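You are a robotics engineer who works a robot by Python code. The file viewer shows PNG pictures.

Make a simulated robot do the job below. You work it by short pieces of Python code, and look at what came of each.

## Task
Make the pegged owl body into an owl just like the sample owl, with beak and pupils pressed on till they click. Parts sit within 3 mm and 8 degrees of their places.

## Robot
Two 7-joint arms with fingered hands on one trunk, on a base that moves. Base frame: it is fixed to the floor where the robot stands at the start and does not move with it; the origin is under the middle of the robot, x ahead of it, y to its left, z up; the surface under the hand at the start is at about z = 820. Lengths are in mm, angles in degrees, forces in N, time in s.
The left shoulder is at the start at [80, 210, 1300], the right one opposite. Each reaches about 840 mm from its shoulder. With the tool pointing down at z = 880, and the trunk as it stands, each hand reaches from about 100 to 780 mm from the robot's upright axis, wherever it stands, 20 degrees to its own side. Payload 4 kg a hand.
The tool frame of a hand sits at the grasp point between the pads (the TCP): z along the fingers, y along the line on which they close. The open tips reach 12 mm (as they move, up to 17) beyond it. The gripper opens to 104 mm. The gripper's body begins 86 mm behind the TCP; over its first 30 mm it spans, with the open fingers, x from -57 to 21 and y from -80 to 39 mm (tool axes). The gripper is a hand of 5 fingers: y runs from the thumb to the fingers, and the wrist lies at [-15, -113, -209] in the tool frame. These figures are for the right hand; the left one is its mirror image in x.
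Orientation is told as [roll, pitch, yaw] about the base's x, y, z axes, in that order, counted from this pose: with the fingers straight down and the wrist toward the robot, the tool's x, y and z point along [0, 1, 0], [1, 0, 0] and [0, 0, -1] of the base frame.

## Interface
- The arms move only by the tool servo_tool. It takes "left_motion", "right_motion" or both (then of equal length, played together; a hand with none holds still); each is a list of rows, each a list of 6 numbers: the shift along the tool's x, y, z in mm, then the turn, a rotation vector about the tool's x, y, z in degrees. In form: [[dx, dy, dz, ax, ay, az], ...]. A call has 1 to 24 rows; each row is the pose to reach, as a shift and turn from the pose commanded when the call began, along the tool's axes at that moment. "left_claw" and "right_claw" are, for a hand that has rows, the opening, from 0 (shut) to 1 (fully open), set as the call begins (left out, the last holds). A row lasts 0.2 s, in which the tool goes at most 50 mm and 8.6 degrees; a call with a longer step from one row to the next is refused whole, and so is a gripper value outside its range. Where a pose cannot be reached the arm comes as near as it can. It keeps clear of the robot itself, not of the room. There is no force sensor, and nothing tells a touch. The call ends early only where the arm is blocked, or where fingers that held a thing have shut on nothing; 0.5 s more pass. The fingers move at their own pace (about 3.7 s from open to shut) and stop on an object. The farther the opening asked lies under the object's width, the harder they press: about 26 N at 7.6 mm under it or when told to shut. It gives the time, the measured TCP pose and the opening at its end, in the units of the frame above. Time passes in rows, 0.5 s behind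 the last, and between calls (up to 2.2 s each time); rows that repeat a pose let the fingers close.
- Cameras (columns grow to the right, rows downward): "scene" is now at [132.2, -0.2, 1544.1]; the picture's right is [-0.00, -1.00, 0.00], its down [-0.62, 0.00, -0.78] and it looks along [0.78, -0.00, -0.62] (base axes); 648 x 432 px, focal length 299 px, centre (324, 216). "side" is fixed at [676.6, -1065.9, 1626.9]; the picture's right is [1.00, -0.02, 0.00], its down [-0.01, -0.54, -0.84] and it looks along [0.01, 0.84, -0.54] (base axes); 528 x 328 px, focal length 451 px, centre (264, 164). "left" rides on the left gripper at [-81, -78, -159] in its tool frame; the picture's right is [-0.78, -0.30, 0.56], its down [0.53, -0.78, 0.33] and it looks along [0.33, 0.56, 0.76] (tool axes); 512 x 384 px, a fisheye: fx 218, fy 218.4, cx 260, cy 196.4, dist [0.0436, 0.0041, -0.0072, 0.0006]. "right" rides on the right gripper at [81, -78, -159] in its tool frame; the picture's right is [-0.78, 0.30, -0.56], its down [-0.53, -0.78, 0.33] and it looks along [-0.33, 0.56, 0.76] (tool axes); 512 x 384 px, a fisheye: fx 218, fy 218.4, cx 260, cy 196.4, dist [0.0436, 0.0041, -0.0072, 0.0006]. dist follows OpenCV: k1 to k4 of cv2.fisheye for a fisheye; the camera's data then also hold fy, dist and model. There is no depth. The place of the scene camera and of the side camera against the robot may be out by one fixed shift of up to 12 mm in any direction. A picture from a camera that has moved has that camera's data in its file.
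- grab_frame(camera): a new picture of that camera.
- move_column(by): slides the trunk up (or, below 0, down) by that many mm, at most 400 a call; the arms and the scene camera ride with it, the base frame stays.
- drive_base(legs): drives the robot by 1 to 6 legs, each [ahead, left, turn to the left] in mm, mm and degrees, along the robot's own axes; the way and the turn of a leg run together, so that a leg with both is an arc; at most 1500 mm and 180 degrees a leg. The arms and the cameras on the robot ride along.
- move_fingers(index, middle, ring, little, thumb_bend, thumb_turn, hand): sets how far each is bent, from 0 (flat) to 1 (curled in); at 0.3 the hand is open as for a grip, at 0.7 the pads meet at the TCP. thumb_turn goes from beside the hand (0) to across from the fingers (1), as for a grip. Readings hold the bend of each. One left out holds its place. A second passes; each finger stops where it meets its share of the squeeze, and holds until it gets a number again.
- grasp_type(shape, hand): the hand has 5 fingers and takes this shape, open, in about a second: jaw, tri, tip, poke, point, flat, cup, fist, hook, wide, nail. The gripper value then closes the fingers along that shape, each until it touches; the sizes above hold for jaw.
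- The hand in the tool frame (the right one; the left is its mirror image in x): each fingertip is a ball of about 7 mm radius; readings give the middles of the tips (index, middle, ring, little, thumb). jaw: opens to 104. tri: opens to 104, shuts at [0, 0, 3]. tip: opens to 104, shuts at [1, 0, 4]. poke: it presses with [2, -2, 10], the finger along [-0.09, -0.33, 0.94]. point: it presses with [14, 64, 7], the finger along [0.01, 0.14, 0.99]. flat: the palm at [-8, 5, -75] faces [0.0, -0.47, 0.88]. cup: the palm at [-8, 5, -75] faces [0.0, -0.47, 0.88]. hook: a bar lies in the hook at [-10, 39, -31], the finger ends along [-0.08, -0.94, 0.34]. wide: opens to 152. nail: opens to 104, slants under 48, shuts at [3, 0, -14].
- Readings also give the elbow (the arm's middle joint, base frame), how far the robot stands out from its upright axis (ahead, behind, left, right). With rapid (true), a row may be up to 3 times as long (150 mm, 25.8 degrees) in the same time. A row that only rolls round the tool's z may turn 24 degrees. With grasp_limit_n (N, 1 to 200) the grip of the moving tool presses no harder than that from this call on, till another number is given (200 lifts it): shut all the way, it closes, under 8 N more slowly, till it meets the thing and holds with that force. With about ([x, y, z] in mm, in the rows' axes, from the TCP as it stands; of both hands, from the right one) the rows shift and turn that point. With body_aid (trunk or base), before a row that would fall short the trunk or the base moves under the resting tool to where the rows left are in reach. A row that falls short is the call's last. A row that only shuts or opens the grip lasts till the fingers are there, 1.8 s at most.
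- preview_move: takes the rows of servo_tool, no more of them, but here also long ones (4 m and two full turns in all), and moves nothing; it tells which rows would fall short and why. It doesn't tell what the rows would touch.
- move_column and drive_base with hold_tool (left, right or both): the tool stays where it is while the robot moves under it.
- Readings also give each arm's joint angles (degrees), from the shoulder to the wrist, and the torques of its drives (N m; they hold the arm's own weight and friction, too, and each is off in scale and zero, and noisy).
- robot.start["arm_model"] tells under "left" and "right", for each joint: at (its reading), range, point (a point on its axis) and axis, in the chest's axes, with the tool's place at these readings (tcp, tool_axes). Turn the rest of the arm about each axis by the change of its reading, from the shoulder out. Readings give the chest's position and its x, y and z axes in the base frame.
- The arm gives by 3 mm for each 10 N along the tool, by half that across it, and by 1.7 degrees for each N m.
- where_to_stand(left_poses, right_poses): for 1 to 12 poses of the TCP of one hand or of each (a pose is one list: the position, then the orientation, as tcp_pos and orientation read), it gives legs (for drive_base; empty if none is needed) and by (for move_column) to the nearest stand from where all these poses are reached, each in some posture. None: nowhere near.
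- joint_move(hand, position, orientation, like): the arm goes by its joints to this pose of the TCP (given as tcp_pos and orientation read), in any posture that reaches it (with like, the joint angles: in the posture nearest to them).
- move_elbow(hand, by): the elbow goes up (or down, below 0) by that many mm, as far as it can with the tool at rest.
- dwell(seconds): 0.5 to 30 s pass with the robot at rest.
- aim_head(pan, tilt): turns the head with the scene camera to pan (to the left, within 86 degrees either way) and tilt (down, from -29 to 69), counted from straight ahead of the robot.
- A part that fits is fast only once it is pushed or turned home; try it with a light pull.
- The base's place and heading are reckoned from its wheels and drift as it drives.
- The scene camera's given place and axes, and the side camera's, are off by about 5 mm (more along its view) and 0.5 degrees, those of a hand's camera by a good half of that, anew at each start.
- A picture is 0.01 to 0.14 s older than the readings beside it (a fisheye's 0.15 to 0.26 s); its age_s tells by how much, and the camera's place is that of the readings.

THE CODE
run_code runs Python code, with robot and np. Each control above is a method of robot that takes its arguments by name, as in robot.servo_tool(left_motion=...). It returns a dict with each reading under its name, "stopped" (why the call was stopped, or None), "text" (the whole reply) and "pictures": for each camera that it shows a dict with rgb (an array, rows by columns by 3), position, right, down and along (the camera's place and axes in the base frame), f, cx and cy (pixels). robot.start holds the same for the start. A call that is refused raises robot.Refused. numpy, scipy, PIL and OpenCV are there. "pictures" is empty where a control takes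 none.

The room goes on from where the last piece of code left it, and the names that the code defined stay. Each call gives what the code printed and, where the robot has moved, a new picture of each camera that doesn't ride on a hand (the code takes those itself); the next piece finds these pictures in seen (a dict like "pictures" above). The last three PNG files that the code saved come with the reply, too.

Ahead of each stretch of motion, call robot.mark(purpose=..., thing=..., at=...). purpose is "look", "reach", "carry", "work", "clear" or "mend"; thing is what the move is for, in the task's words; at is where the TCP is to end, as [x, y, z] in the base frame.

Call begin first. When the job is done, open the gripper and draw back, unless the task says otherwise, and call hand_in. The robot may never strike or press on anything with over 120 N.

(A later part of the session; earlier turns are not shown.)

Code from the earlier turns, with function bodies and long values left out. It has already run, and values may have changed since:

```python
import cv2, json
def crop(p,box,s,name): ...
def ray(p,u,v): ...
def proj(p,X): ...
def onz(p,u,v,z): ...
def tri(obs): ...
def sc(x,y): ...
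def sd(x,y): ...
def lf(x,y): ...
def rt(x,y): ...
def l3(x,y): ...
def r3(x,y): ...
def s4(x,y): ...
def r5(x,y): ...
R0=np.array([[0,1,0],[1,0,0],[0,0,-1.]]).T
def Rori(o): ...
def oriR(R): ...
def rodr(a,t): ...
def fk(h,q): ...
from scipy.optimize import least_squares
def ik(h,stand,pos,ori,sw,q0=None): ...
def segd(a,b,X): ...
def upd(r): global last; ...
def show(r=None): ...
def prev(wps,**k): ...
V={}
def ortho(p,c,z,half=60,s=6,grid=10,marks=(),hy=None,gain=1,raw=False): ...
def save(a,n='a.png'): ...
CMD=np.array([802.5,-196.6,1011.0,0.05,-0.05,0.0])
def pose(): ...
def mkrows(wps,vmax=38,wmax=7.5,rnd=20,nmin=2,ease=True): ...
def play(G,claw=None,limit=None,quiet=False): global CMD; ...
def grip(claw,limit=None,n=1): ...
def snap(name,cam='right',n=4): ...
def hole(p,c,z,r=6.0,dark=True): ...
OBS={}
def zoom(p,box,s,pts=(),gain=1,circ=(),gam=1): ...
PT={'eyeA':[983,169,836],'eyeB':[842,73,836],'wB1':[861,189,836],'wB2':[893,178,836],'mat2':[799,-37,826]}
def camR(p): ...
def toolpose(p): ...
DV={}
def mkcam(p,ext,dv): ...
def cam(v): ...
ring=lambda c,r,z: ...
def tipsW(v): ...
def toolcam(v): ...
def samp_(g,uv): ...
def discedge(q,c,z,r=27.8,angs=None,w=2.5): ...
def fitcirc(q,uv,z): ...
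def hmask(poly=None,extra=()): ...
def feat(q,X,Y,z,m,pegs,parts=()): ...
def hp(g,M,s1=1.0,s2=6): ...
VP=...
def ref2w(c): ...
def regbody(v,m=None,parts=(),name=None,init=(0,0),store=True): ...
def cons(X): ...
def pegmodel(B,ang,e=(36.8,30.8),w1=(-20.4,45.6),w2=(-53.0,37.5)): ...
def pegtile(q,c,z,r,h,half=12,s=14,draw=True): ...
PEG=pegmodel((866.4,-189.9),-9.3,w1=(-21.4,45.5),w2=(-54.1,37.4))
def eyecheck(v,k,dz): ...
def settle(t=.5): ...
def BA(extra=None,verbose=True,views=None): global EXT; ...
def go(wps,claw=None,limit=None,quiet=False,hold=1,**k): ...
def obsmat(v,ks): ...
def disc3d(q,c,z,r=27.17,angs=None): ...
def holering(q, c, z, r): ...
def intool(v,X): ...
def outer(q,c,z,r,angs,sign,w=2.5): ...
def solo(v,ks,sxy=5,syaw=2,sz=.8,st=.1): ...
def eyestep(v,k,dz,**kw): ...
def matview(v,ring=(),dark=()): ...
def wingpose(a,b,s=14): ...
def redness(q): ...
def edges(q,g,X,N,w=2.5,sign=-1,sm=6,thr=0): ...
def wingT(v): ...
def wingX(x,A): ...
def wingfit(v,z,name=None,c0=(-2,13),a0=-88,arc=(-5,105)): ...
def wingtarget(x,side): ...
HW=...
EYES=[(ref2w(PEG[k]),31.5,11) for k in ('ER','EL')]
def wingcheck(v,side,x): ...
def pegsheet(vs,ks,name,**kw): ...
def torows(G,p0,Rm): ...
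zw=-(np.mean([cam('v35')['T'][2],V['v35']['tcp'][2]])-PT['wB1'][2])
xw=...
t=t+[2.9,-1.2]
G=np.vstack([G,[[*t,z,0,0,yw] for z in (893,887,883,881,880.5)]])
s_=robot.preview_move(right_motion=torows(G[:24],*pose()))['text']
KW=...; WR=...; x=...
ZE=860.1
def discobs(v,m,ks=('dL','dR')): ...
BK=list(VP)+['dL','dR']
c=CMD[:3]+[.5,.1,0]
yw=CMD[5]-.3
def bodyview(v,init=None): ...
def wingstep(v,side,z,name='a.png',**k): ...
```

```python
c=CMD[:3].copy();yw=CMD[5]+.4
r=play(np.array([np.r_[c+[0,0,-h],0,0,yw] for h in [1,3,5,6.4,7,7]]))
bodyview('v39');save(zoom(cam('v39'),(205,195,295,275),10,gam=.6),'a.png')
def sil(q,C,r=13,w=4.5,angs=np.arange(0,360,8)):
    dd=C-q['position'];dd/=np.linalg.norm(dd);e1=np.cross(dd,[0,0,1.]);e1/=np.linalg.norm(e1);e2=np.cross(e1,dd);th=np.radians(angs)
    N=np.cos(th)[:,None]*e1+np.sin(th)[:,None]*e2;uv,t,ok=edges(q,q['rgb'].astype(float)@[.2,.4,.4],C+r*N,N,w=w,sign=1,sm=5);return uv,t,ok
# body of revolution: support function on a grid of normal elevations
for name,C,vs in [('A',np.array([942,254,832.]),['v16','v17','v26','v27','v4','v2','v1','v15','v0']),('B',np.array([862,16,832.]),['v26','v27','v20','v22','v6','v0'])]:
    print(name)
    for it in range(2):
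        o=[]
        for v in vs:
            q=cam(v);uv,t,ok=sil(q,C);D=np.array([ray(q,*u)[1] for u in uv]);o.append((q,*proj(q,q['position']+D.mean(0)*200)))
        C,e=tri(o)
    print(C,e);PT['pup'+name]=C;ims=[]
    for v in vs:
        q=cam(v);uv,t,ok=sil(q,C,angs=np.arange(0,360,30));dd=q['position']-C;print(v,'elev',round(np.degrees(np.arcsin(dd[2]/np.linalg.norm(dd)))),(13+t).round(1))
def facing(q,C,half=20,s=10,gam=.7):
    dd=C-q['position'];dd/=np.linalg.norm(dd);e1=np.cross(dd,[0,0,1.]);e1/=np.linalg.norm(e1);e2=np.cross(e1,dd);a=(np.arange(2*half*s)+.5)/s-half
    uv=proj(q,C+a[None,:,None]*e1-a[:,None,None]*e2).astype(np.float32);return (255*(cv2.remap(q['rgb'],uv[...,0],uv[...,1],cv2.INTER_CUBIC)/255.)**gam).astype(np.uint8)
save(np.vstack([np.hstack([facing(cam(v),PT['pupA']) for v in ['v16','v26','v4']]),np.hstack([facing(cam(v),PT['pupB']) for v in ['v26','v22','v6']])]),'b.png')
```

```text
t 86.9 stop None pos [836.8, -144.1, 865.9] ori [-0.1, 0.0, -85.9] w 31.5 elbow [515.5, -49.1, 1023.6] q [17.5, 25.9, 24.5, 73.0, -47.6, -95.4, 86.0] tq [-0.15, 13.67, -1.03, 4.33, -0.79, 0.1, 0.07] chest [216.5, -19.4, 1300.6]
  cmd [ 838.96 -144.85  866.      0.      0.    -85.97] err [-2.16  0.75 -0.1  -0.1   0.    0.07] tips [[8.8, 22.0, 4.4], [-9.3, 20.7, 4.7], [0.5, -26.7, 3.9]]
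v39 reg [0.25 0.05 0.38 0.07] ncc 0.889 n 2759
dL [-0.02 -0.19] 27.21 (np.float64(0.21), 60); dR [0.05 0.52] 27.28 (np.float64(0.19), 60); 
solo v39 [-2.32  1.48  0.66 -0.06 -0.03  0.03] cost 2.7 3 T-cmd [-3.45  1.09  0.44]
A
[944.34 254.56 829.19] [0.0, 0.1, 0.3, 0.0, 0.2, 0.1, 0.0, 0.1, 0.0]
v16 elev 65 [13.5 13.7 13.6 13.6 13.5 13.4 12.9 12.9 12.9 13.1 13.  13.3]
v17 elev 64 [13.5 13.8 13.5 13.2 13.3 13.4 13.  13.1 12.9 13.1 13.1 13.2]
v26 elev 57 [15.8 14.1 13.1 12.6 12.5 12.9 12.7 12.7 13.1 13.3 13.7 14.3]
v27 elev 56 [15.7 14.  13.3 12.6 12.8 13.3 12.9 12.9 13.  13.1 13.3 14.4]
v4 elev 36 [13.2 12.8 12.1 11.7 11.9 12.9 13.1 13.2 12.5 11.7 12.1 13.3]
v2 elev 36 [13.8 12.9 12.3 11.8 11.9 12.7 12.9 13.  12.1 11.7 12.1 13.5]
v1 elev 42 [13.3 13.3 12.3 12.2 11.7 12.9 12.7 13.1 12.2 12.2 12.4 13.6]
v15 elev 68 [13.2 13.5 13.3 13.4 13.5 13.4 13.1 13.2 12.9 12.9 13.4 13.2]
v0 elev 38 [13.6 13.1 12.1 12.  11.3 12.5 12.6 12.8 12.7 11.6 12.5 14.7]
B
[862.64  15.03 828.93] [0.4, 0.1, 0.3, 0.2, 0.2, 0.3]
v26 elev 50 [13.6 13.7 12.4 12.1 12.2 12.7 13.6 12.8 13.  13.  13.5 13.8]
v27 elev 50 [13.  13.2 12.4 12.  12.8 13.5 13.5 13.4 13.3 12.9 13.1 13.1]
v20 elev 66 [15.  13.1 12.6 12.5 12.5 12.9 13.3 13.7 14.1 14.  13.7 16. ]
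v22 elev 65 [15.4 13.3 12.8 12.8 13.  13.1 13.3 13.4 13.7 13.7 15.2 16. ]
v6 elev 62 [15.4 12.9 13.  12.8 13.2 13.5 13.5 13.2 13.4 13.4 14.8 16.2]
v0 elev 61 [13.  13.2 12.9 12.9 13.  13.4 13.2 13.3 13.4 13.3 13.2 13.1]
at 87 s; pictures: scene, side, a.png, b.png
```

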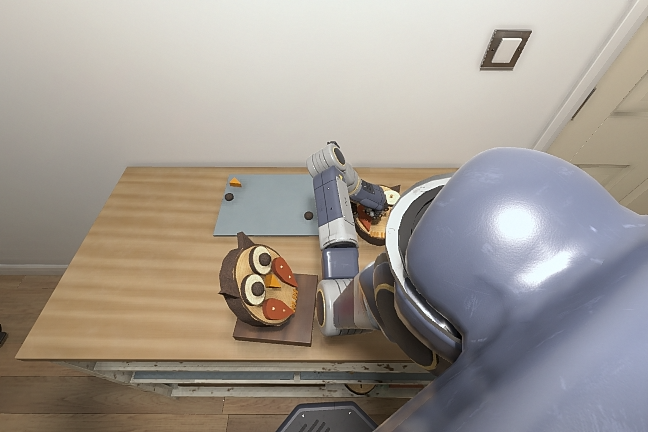

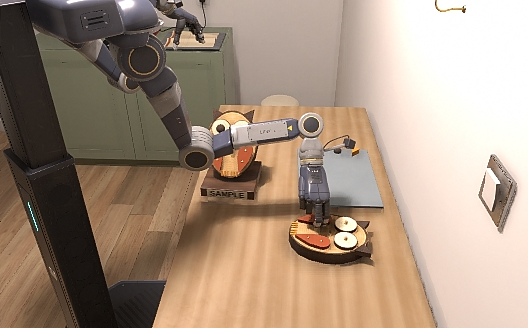

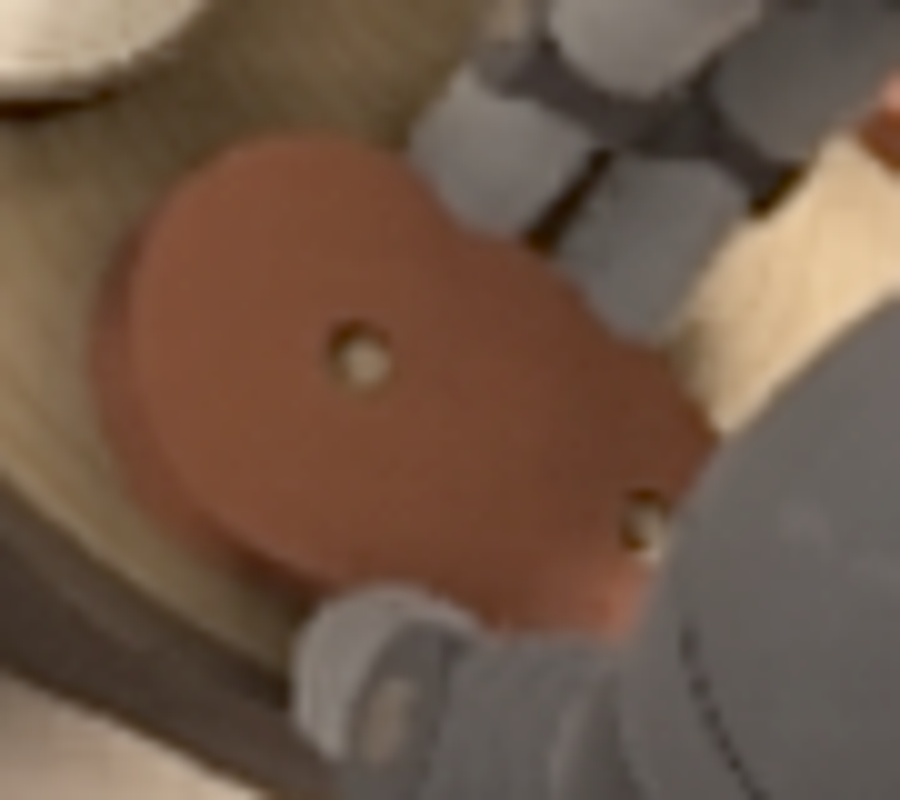

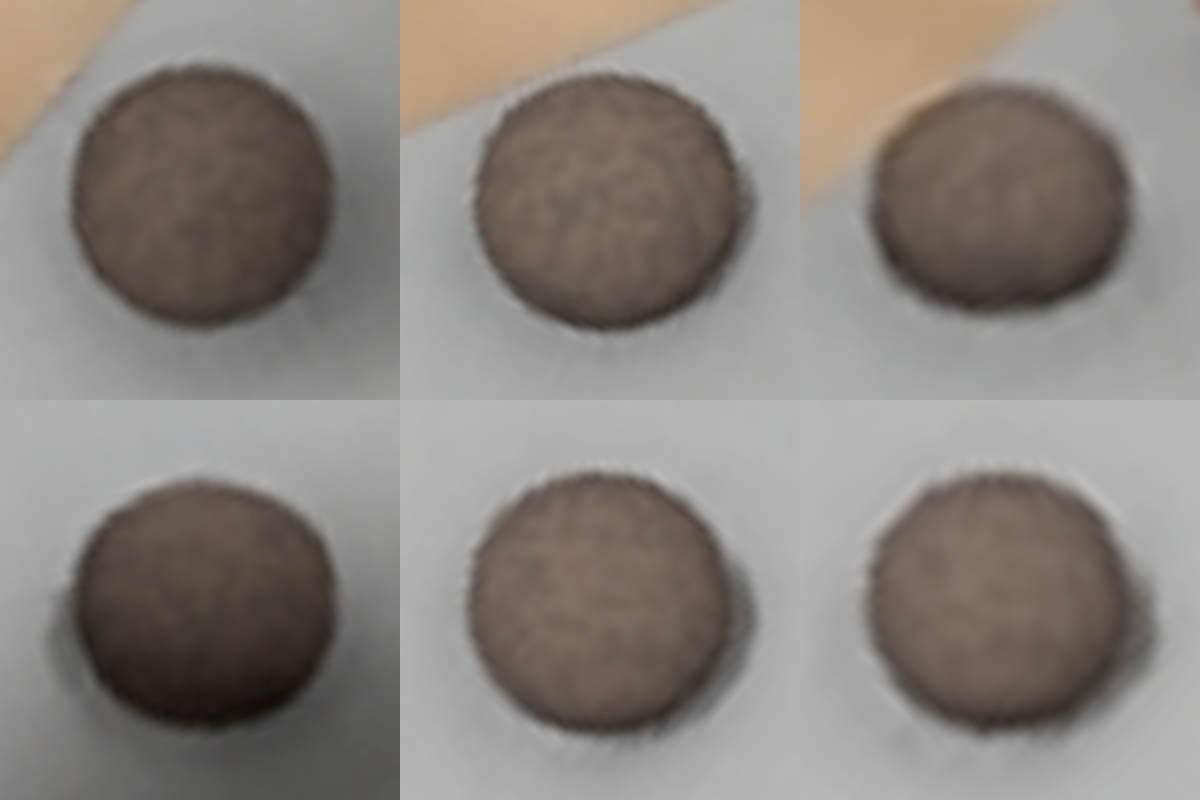

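```python
robot.mark(purpose='clear',thing='wing',at=[839,-145,900])
r=grip(.47)
t=PT['pupB'][:2]+[2.5,-1.2];y=0
robot.mark(purpose='reach',thing='pupil',at=[*t,840])
G=mkrows([([*CMD[:2],900],CMD[5]),([850,-60,900],-45),([*t,885],y)],rnd=10,wmax=8.4)
G=np.vstack([G[:-2],[[*t,z,0,0,y] for z in (882,872,861,851,845,842,841.5)]]);print(len(G))
r=play(G)
snap('v40');q=cam('v40');print(q['T']);crop(q,(0,0,512,384),2,'c.png')
save(zoom(q,(205,190,295,285),10,gam=.6,circ=[(PT['pupB'],13)]+tipsW('v40')),'a.png')
```

```text
t 88.4 stop None pos [836.4, -143.8, 865.5] ori [-0.2, 0.0, -85.9] w 49.9 elbow [515.5, -49.1, 1023.6] q [17.4, 25.9, 24.5, 72.9, -47.6, -95.4, 86.0] tq [0.51, 14.03, -0.92, 4.89, -1.03, 0.13, 0.08] chest [216.4, -19.4, 1300.6]
  cmd [ 838.96 -144.85  866.      0.      0.    -85.97] err [-2.56  1.05 -0.5  -0.2   0.    0.07] tips [[8.6, 32.7, 3.9], [-7.4, 32.0, 4.1], [0.4, -32.3, 2.7]]
18
t 92.4 stop None pos [862.8, 14.1, 840.2] ori [0.0, 0.3, -0.2] w 48.2 elbow [463.9, -82.6, 1002.6] q [15.4, 13.7, 13.9, 81.8, -14.3, -59.9, 18.7] tq [0.27, 12.61, -0.36, 5.66, -0.32, 0.93, 0.11] chest [216.2, -19.5, 1300.6]
  cmd [865.14  13.83 841.5    0.     0.     0.  ] err [-2.34  0.27 -1.3   0.    0.3  -0.2 ] tips [[7.5, 31.0, 4.1], [-7.6, 30.7, 4.4], [0.4, -32.3, 2.7]]
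[863.23  13.77 839.99]
at 92 s; pictures: scene, side, c.png, a.png
```

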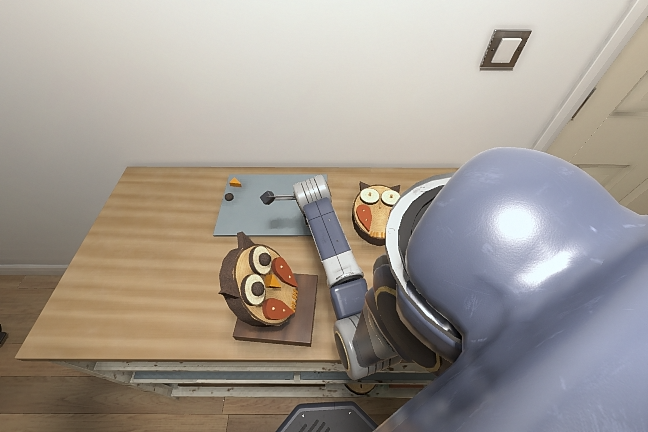

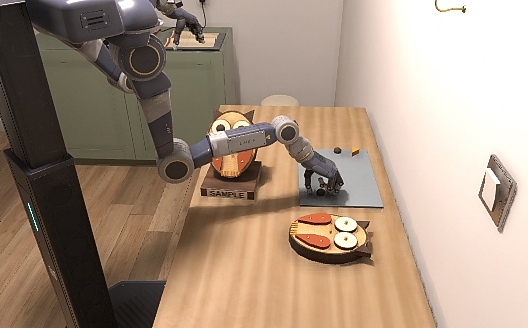

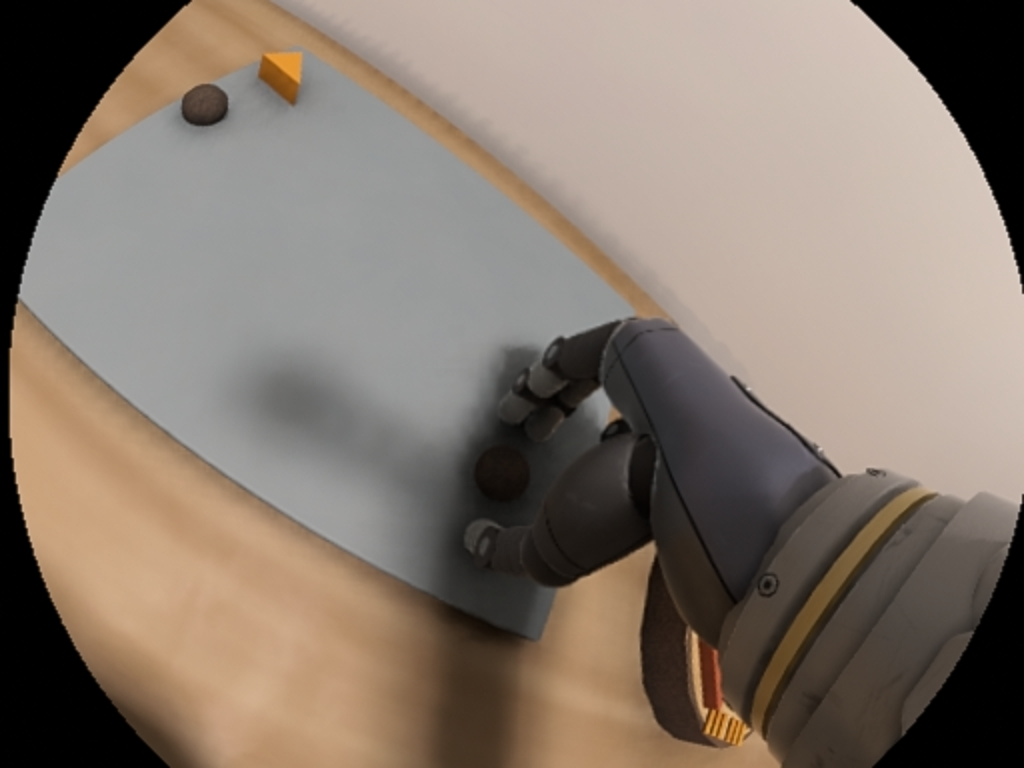

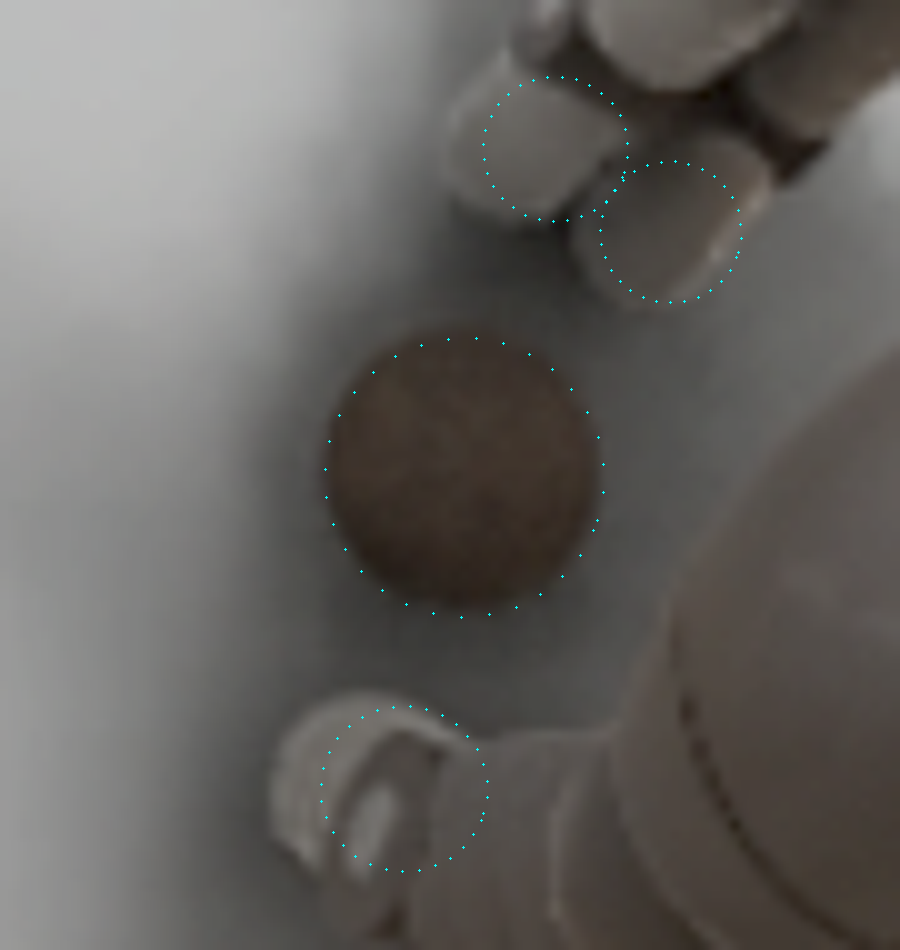

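```python
c=CMD[:3]+[.6,0,-1.8]
r=play(np.array([[*c,0,0,0]]*11),claw=0,limit=6)
snap('v41');q=cam('v41');print(q['T'])
save(zoom(q,(205,190,295,285),10,gam=.6,circ=[(PT['pupB'],13)]),'a.png')
s=snap('sd','side',n=4);save(zoom(s,(295,160,355,210),14),'b.png')
```

```text
t 94.8 stop None pos [863.3, 14.1, 840.6] ori [0.0, 0.2, -0.2] w 16.4 elbow [460.4, -80.2, 1005.3] q [15.5, 13.9, 14.0, 81.6, -14.2, -59.7, 18.6] tq [0.55, 10.35, -0.12, 4.78, -0.23, 0.47, 0.03] chest [216.5, -19.4, 1300.0]
  cmd [865.74  13.83 839.7    0.     0.     0.  ] err [-2.44  0.27  0.9   0.    0.2  -0.2 ] tips [[7.2, 14.6, 3.8], [-8.8, 13.7, 3.5], [0.1, -19.8, 2.7]]
[864.74  14.76 839.6 ]
at 95 s; pictures: scene, side, a.png, b.png
```

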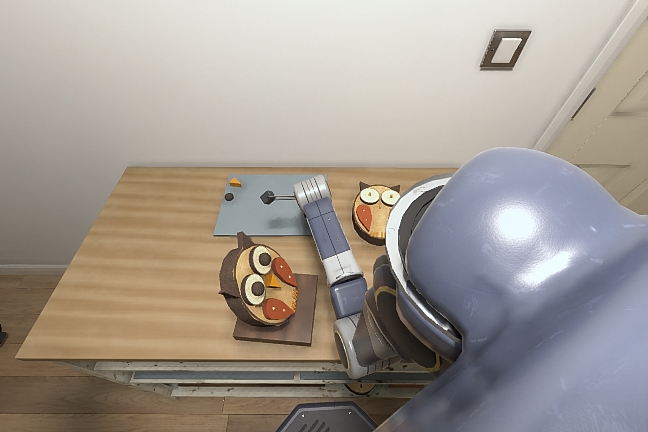

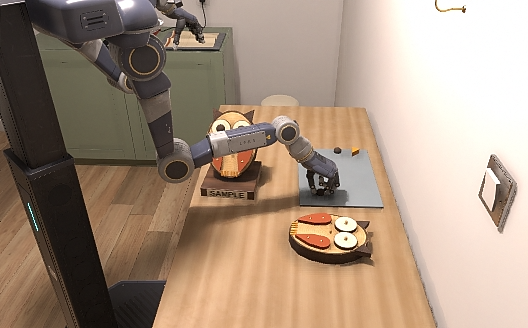

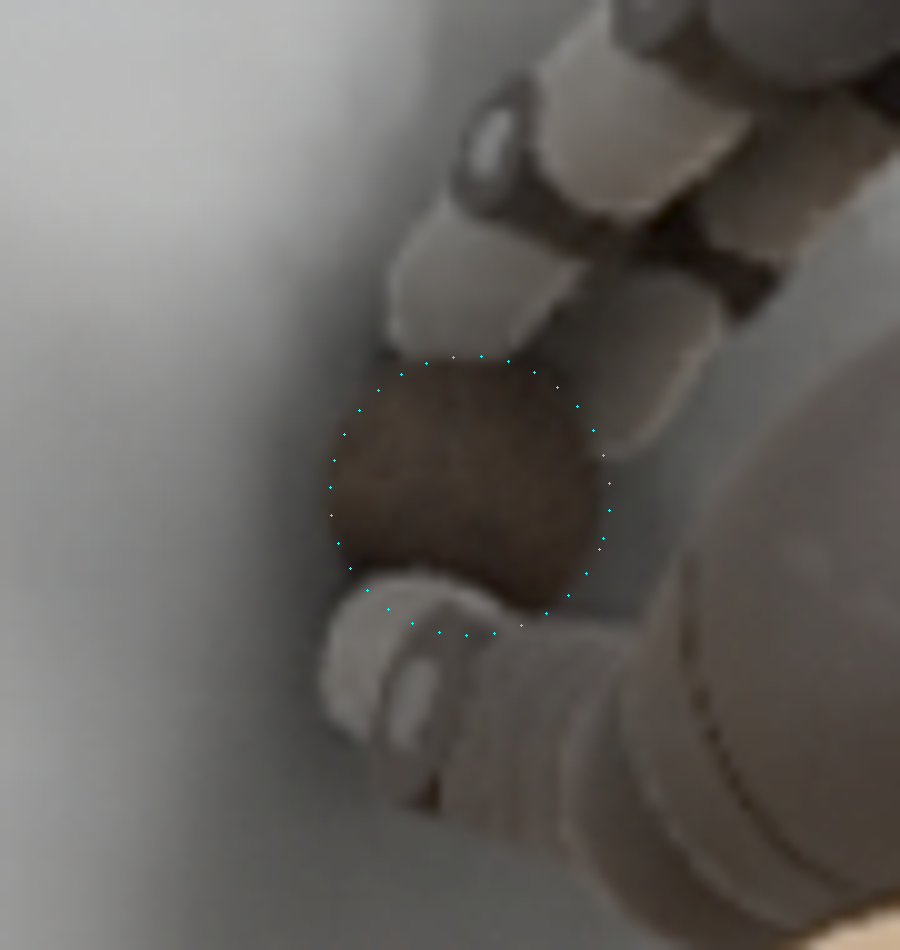

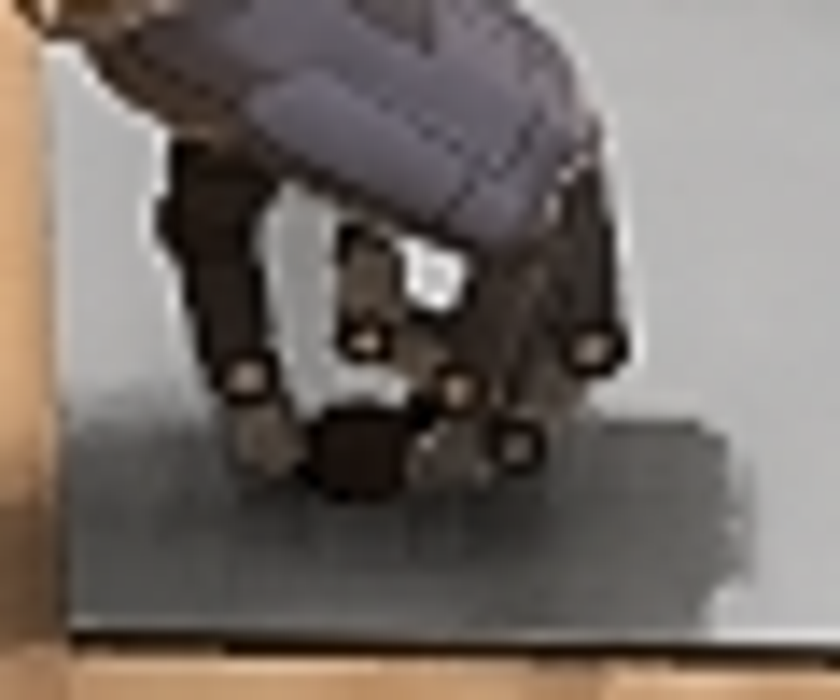

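```python
robot.mark(purpose='carry',thing='pupil',at=[898,-226,877])
c=CMD[:3].copy()
r=play(np.array([np.r_[c+[0,0,h],0,0,0] for h in [1,4,9,14,17,18]]))
snap('v42');q=cam('v42');print(q['T'])
save(np.hstack([zoom(cam(v),(220,200,285,275),11,gam=.6) for v in ('v41','v42')]),'a.png')
s=snap('sd','side',n=4);save(zoom(s,(295,160,355,210),14),'b.png')
```

```text
t 96.4 stop None pos [862.8, 15.1, 857.0] ori [0.0, 0.2, -0.2] w 16.0 elbow [466.5, -80.1, 1004.2] q [15.5, 14.5, 13.9, 84.1, -14.0, -62.8, 17.8] tq [0.86, 11.76, -0.12, 6.22, -0.17, 0.85, 0.03] chest [217.0, -19.5, 1300.0]
  cmd [865.74  13.83 857.7    0.     0.     0.  ] err [-2.94  1.27 -0.7   0.    0.2  -0.2 ] tips [[7.2, 14.6, 3.8], [-8.8, 13.7, 3.5], [0.1, -19.8, 2.7]]
[863.89  13.72 855.89]
at 96 s; pictures: scene, side, a.png, b.png
```

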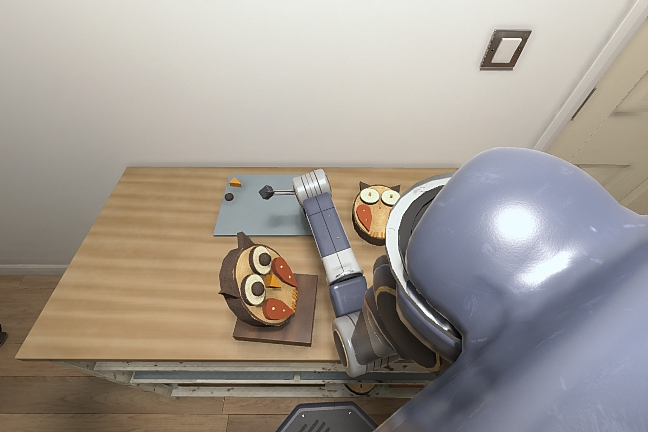

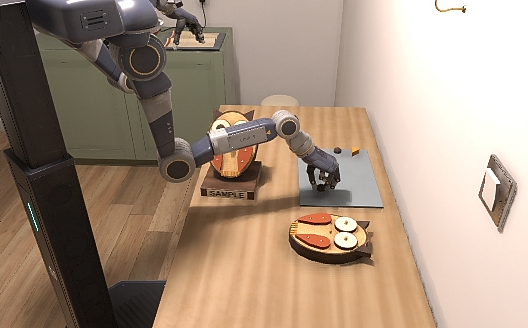

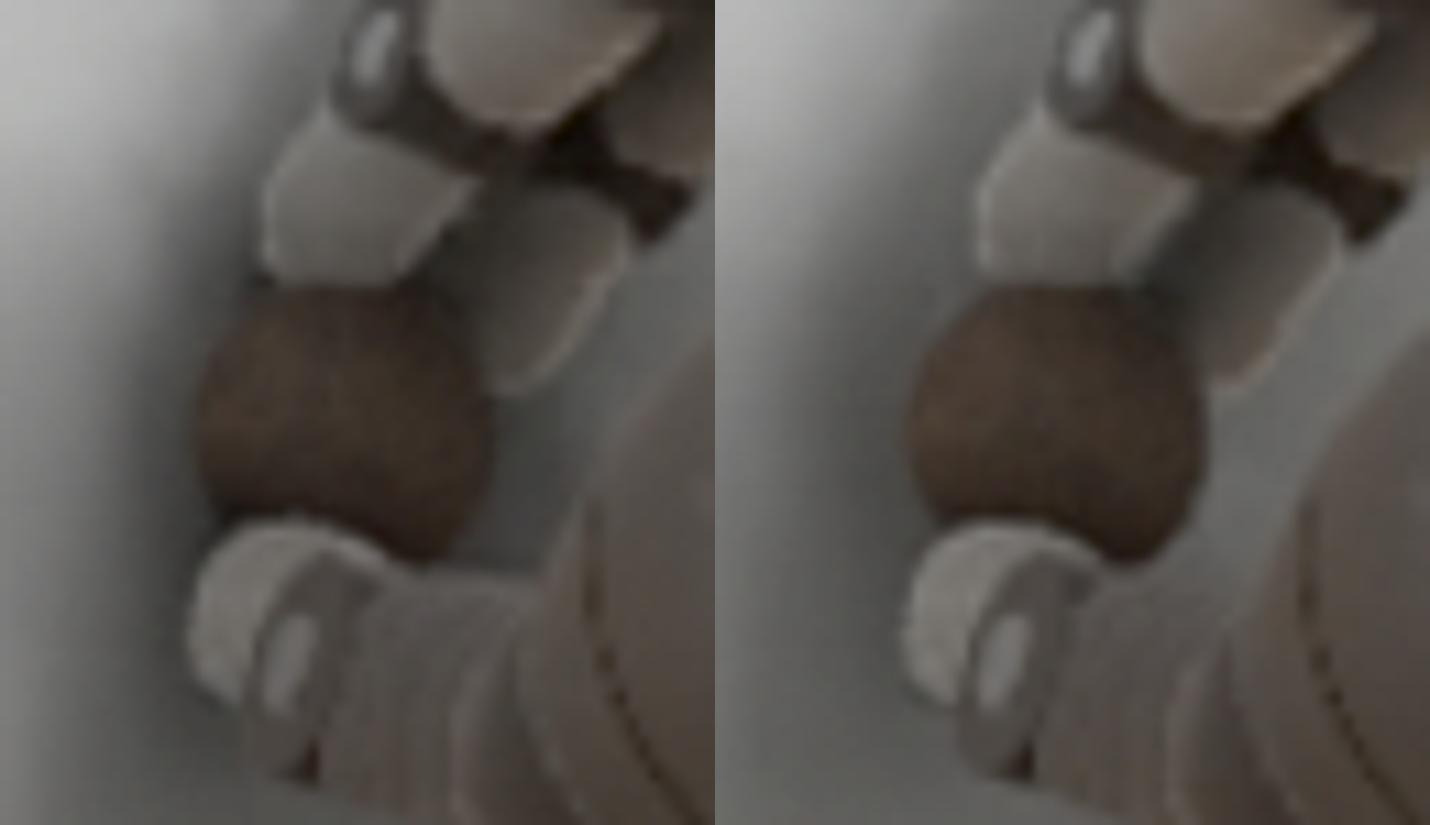

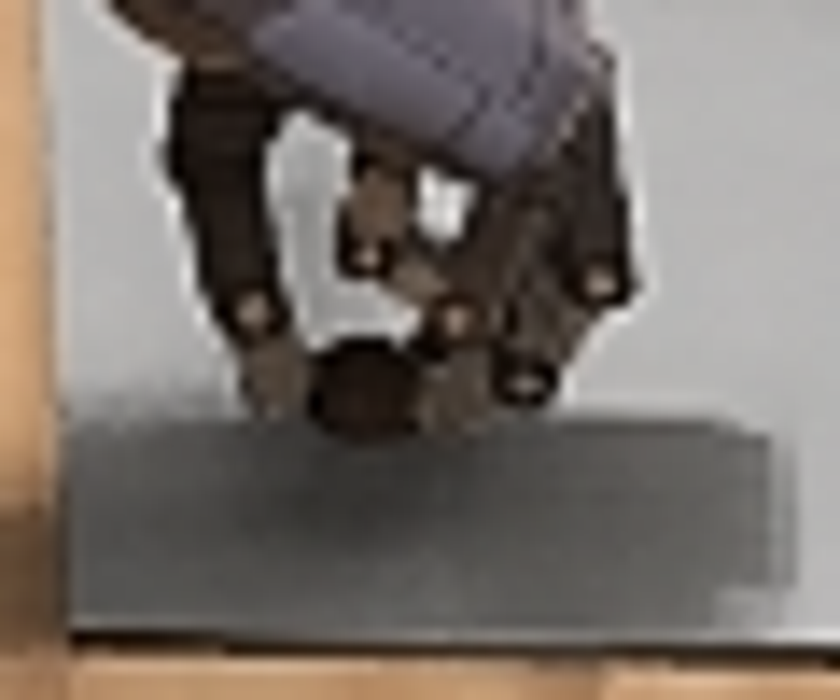

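```python
ZM=823.8
th_=np.radians(np.arange(0,360,6));NN=np.c_[np.cos(th_),np.sin(th_)]
def dome(sh):
    R_,h1,h2=sh[:3];ph=np.radians(np.arange(0,91,7.5));pr=np.r_[[[R_,0]],np.c_[R_*np.cos(ph),h1+h2*np.sin(ph)]]
    return np.concatenate([np.c_[r_*NN,np.full(len(NN),z_)] for r_,z_ in pr])
def silres(q,D,B,pts):
    o=q['position'];dd=B+[0,0,5]-o;L=np.linalg.norm(dd);dd/=L;e1=np.cross(dd,[0,0,1.]);e1/=np.linalg.norm(e1);E=np.c_[e1,np.cross(e1,dd)]
    M=B+pts-o;h=((M@E/(M@dd)[:,None])@NN.T).max(0);return ((D@E/(D@dd)[:,None])@NN.T-h).max(1)*L
def siled(q,B,sh,angs=np.arange(0,360,6),w=2.2,sign=1):
    C=B+[0,0,4];dd=C-q['position'];dd/=np.linalg.norm(dd);e1=np.cross(dd,[0,0,1.]);e1/=np.linalg.norm(e1);e2=np.cross(e1,dd);th=np.radians(angs)
    N=np.cos(th)[:,None]*e1+np.sin(th)[:,None]*e2;X=C+13*N;X=X-silres(q,X-q['position'],B,dome(sh))[:,None]*N
    uv,t,ok=edges(q,q['rgb'].astype(float)@[.2,.4,.4],X,N,w=w,sign=sign,sm=5);return (X+t[:,None]*N-q['position'])[ok],uv[ok]
SH=np.array([13,4.5,11.]);BB={'A':np.r_[PT['pupA'][:2],ZM],'B':np.r_[PT['pupB'][:2],ZM]}
VS={'A':['v16','v17','v26','v27','v4','v2','v1','v15','v0'],'B':['v26','v27','v20','v6','v0']}
BA(cons,False,views=[v for v in V if v[0]=='v' and v[1:].isdigit() and int(v[1:])<=20]+['v26','v27']) if False else None
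for it in range(2):
    Ds={(n,v):(cam(v),siled(cam(v),BB[n],SH)[0]) for n in VS for v in VS[n]}
    def f(x):
        pts=dome(x[:3]);B={'A':np.r_[x[3:5],ZM],'B':np.r_[x[5:7],ZM]};return np.concatenate([silres(q,D,B[n],pts) for (n,v),(q,D) in Ds.items()])
    s=least_squares(f,np.r_[SH,BB['A'][:2],BB['B'][:2]],loss='cauchy',f_scale=.25);SH=s.x[:3];BB={'A':np.r_[s.x[3:5],ZM],'B':np.r_[s.x[5:7],ZM]};print(s.x,np.median(np.abs(s.fun)))
def pupfit(q,B,angs=np.arange(0,360,6),name=None,box=(220,200,285,275)):
    B=np.array(B,float)
    for w in (3,1.8):
        D,uv=siled(q,B,SH,angs,w);pts=dome(SH);s=least_squares(lambda x:silres(q,D,np.r_[x,B[2]],pts),B[:2],loss='cauchy',f_scale=.25);B[:2]=s.x
    if name: save(zoom(q,box,12,pts=list(q['position']+D)+list(B+np.c_[SH[0]*NN,0*th_][::3]),gam=.6),name)
    return B,np.median(np.abs(s.fun)).round(2),len(D)
for n in VS:
    for v in VS[n]: print(n,v,pupfit(cam(v),BB[n]))
print('v40',pupfit(cam('v40'),BB['B']))
PANG=np.r_[np.arange(0,290,5)]
zp=-16.2
for v in ['v41','v42']: print(v,pupfit(toolcam(v),[-2,0.5,zp],PANG,'a.png'))
```

```text
[ 12.95   6.65   8.13 945.34 254.98 862.63  14.94] 0.21030398209099438
[ 12.95   6.61   8.25 945.33 254.98 862.63  14.95] 0.20122183890825363
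A v16 (array([945.38, 255.02, 823.8 ]), np.float64(0.1), 60)
A v17 (array([945.28, 255.01, 823.8 ]), np.float64(0.15), 60)
A v26 (array([945.41, 254.82, 823.8 ]), np.float64(0.14), 60)
A v27 (array([945.27, 255.14, 823.8 ]), np.float64(0.19), 60)
A v4 (array([945.28, 255.16, 823.8 ]), np.float64(0.15), 60)
A v2 (array([945.51, 255.07, 823.8 ]), np.float64(0.15), 60)
A v1 (array([945.54, 254.93, 823.8 ]), np.float64(0.2), 60)
A v15 (array([945.12, 254.92, 823.8 ]), np.float64(0.15), 60)
A v0 (array([945.21, 254.79, 823.8 ]), np.float64(0.27), 60)
B v26 (array([862.04,  14.73, 823.8 ]), np.float64(0.18), 60)
B v27 (array([862.74,  14.34, 823.8 ]), np.float64(0.19), 60)
B v20 (array([862.6 ,  14.77, 823.8 ]), np.float64(0.16), 60)
B v6 (array([862.68,  15.39, 823.8 ]), np.float64(0.18), 60)
B v0 (array([862.99,  15.29, 823.8 ]), np.float64(0.16), 60)
v40 (array([863.92,  14.96, 823.8 ]), np.float64(0.19), 60)
v41 (array([ -1.5 ,   0.04, -16.2 ]), np.float64(0.29), 57)
v42 (array([ -1.31,   0.16, -16.2 ]), np.float64(0.26), 58)
at 96 s; pictures: a.png
```

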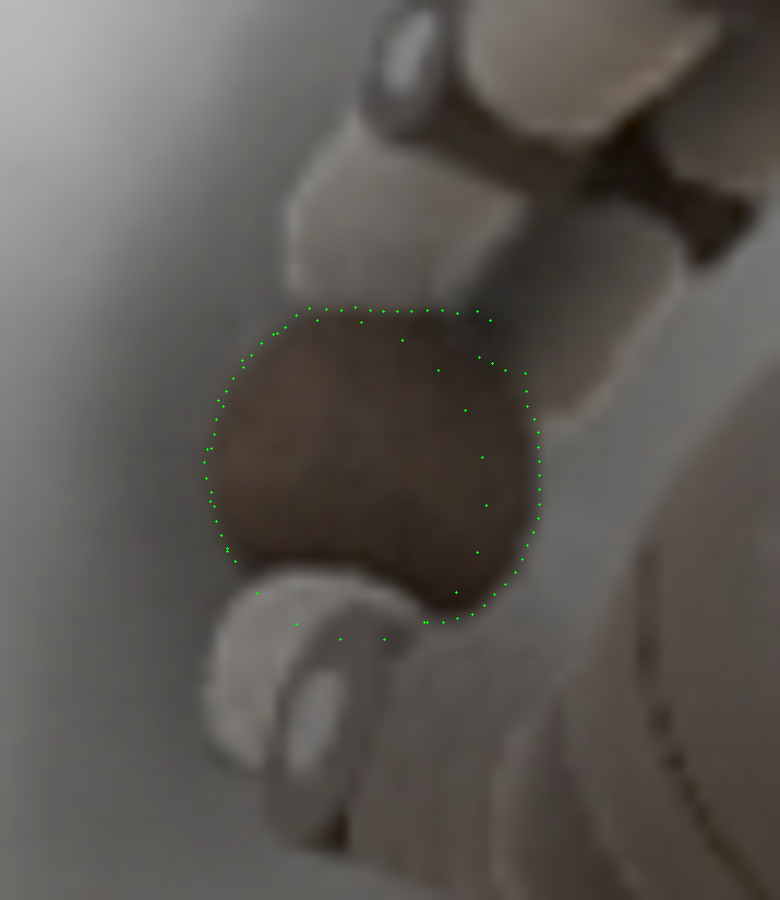

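```python
PANG=np.r_[np.arange(0,110,5),np.arange(200,290,5)]
b=pupfit(toolcam('v42'),[-2,0.5,zp],PANG)[0];print(b)
t=ref2w(PEG['ER'])[:2]-(Rori([0,0,-5])@R0.T@b)[:2]+[1.75,.15]
G=mkrows([([868,0,905],0),([*t,905],-5)],rnd=10)
G=np.vstack([G,[[*t,z,0,0,-5] for z in (900,894,890,888.7,888.5,888.5)]])
r=play(G)
WL=[(ref2w(PEG['L1'])+(ref2w(PEG['L2'])-ref2w(PEG['L1']))*a/33.9,rr_,11) for a,rr_ in [(0,24),(13,23),(26,22),(40,16),(55,10),(66,6)]]
HP=np.array([(512,384),(512,100),(300,140),(262,165),(240,205),(234,232),(233,264),(245,276),(262,290),(300,297),(345,330),(345,384)],np.int32)
KW=dict(parts=EYES+WR+WL,m=hmask(HP))
def pupstep(v,k,zp,init=None):
    q=bodyview(v,init);b,md,n=pupfit(toolcam(v),[-1.5,0,zp],PANG,'a.png');Wc=q['T']+q['R']@R0.T@b;pg=ref2w(PEG[k]);print('in hand',b,md,n,'base',Wc,'move',(pg-Wc)[:2],oriR(q['R']));return (pg-Wc)[:2]
d=pupstep('v43','ER',zp,(0,0));crop(V['v43'],(0,0,512,384),2,'c.png')
```

```text
[ -1.26   0.14 -16.2 ]
t 99.5 stop None pos [898.5, -226.1, 886.8] ori [0.2, -0.1, -4.9] w 17.2 elbow [521.6, -101.6, 1020.2] q [43.8, 23.5, 27.4, 80.6, 3.2, -66.8, -22.8] tq [0.7, 14.51, -0.67, 5.68, 0.47, 0.97, 0.04] chest [216.6, -20.2, 1300.7]
  cmd [ 899.13 -225.55  888.5     0.      0.     -5.  ] err [-0.63 -0.55 -1.7   0.2  -0.1   0.1 ] tips [[7.9, 13.2, 3.3], [-7.8, 13.9, 4.0], [0.1, -19.8, 2.7]]
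v43 reg [ 0.72 -0.21  0.34  0.14] ncc 0.944 n 6191
dL [ 0.36 -0.  ] 27.12 (np.float64(0.08), 60); dR [0.45 0.27] 27.11 (np.float64(0.1), 25); 
solo v43 [-0.91  0.22  0.82  0.03 -0.01 -0.15] cost 3.2 5 T-cmd [-1.39 -0.03 -1.02]
in hand [ -1.52  -0.41 -16.2 ] 0.15 40 base [ 896.25 -225.84  871.28] move [-0.11  0.39] [ 0.05 -0.22 -5.01]
at 100 s; pictures: scene, side, a.png, c.png
```

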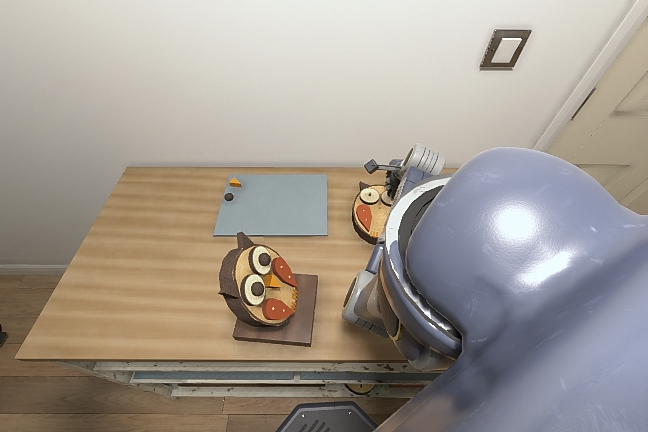

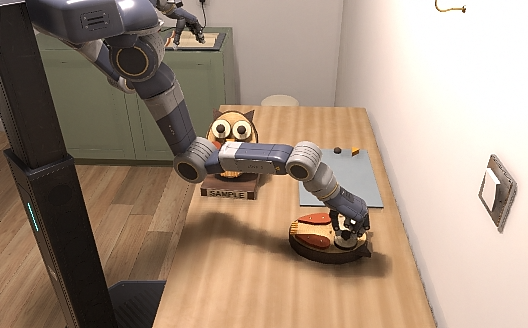

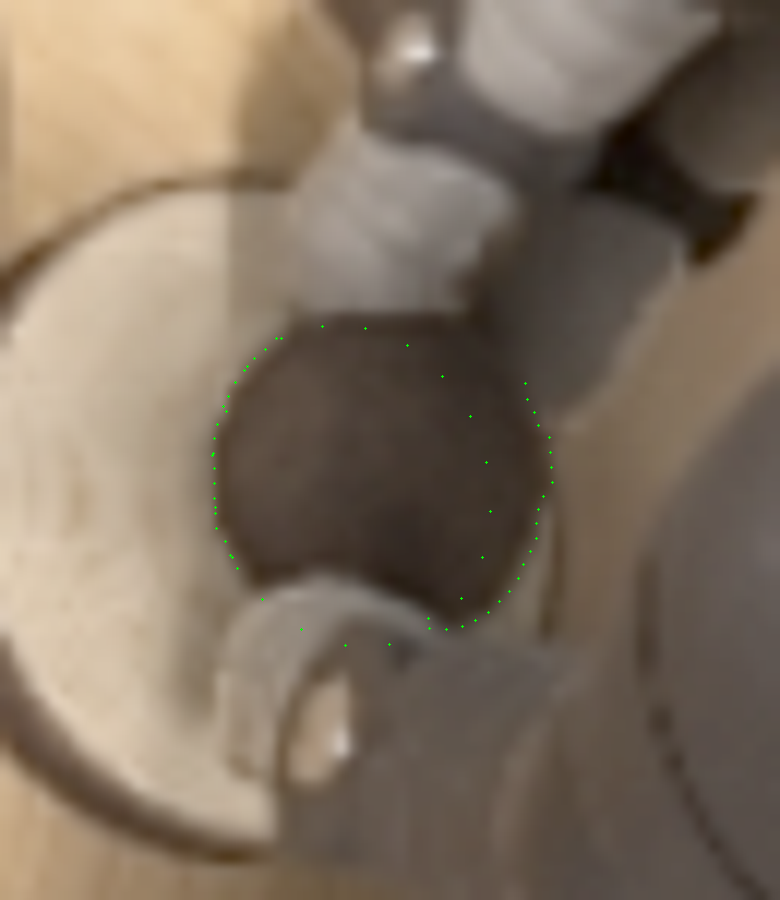

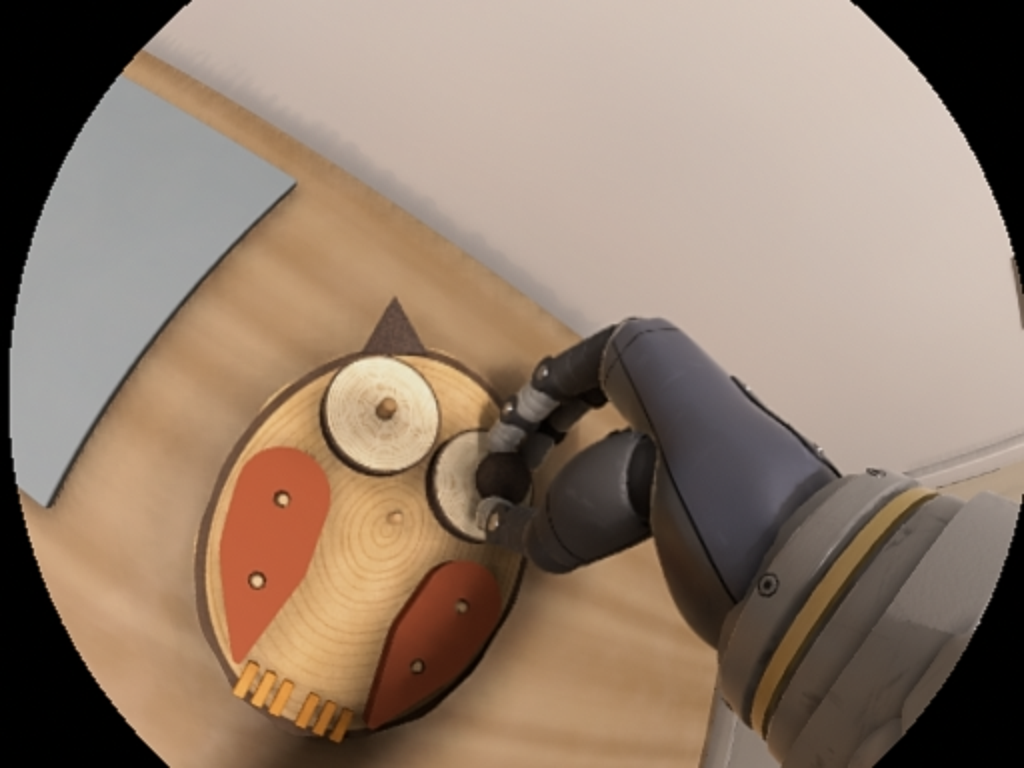

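```python
c=CMD[:3]+[.1,.25,0]
r=play(np.array([np.r_[c+[0,0,-h],0,0,-5] for h in [1.5,3,4.5,5.7,6.3,6.3]]))
d=pupstep('v44','ER',zp)
```

```text
t 100.8 stop None pos [898.7, -226.8, 881.1] ori [0.2, -0.1, -4.9] w 17.0 elbow [521.6, -101.6, 1020.2] q [43.8, 23.4, 27.4, 79.7, 3.3, -65.9, -22.8] tq [0.21, 13.88, -0.87, 5.62, 0.62, 0.83, 0.07] chest [216.7, -20.4, 1300.7]
  cmd [ 899.23 -225.3   882.2     0.      0.     -5.  ] err [-0.53 -1.5  -1.1   0.2  -0.1   0.1 ] tips [[7.9, 13.2, 3.3], [-7.8, 13.9, 4.0], [-0.8, -20.5, 2.1]]
v44 reg [-0.58  0.62 -0.01  0.4 ] ncc 0.941 n 6056
dL [-1.03  0.71] 27.02 (np.float64(0.11), 60); dR [-0.77  1.35] 26.95 (np.float64(0.14), 24); 
solo v44 [-0.72 -0.29  1.36  0.   -0.   -0.24] cost 4.3 5 T-cmd [-0.54 -0.54 -0.02]
in hand [ -1.74  -0.52 -16.2 ] 0.09 40 base [ 896.95 -226.16  865.98] move [-0.81  0.72] [ 0.17 -0.11 -5.07]
at 101 s; pictures: scene, side, a.png
```

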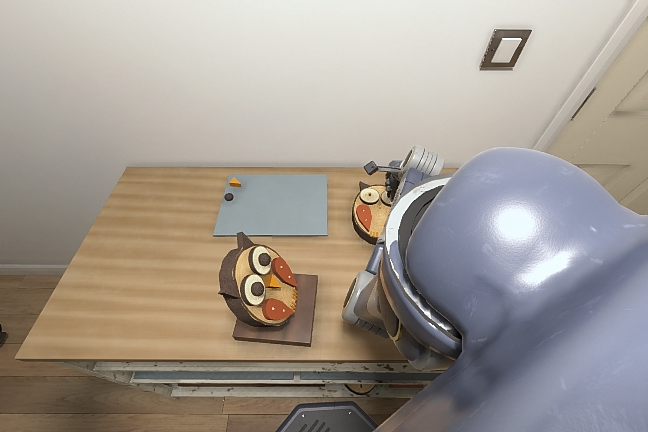

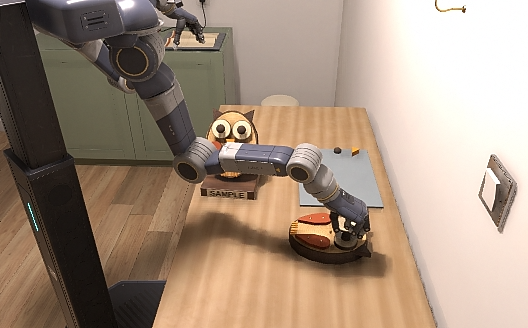

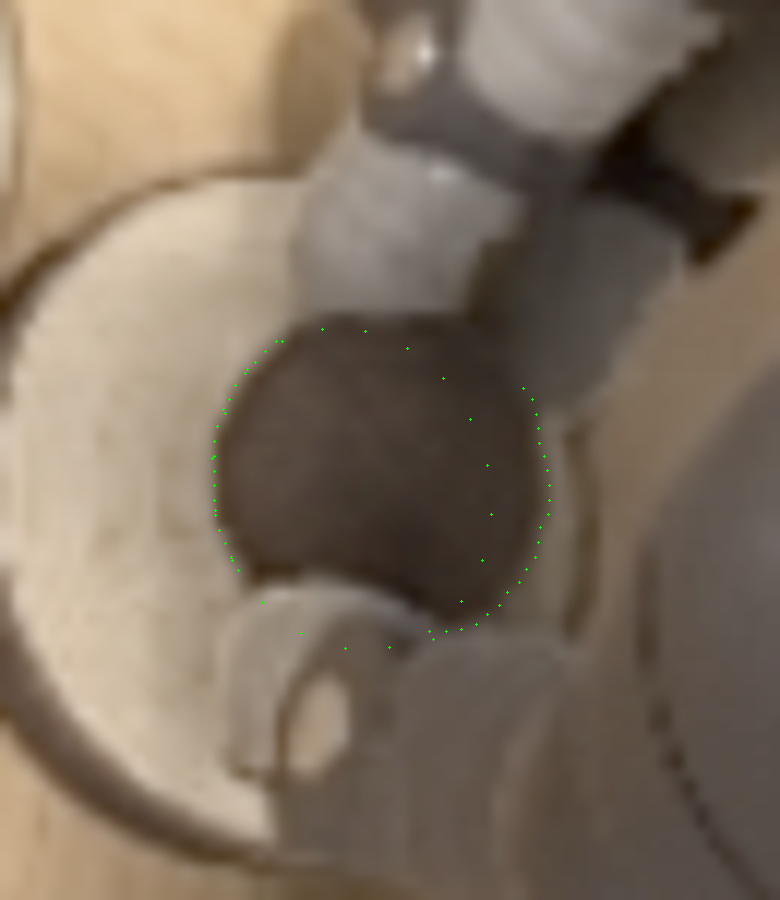

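```python
c=CMD[:3]+[-.45,.3,0]
r=play(np.array([np.r_[c+[0,0,-h],0,0,-5] for h in [1,2.5,4,5,5.5,5.5]]))
d=pupstep('v45','ER',zp)
```

```text
t 102.1 stop None pos [897.2, -227.3, 876.8] ori [0.2, -0.2, -4.9] w 16.3 elbow [519.4, -99.6, 1015.6] q [43.8, 22.8, 27.5, 79.3, 3.6, -64.9, -23.0] tq [0.04, 11.47, -0.72, 4.36, 0.28, -0.18, 0.08] chest [216.5, -20.4, 1300.8]
  cmd [ 898.78 -225.    876.7     0.      0.     -5.  ] err [-1.58 -2.3   0.1   0.2  -0.2   0.1 ] tips [[7.4, 14.4, 4.0], [-7.8, 13.9, 4.0], [0.3, -20.0, 4.0]]
v45 reg [-1.04 -0.44  0.82  0.35] ncc 0.943 n 5938
dL [-1.14 -0.2 ] 27.31 (np.float64(0.09), 60); 
solo v45 [ 0.16 -0.   -0.07  0.03 -0.   -0.22] cost 0.8 4 T-cmd [-1.3  -0.99  0.12]
in hand [ -0.88  -0.41 -16.2 ] 0.11 40 base [ 896.68 -226.27  860.61] move [-0.54  0.83] [ 0.18 -0.37 -4.99]
at 102 s; pictures: scene, side, a.png
```

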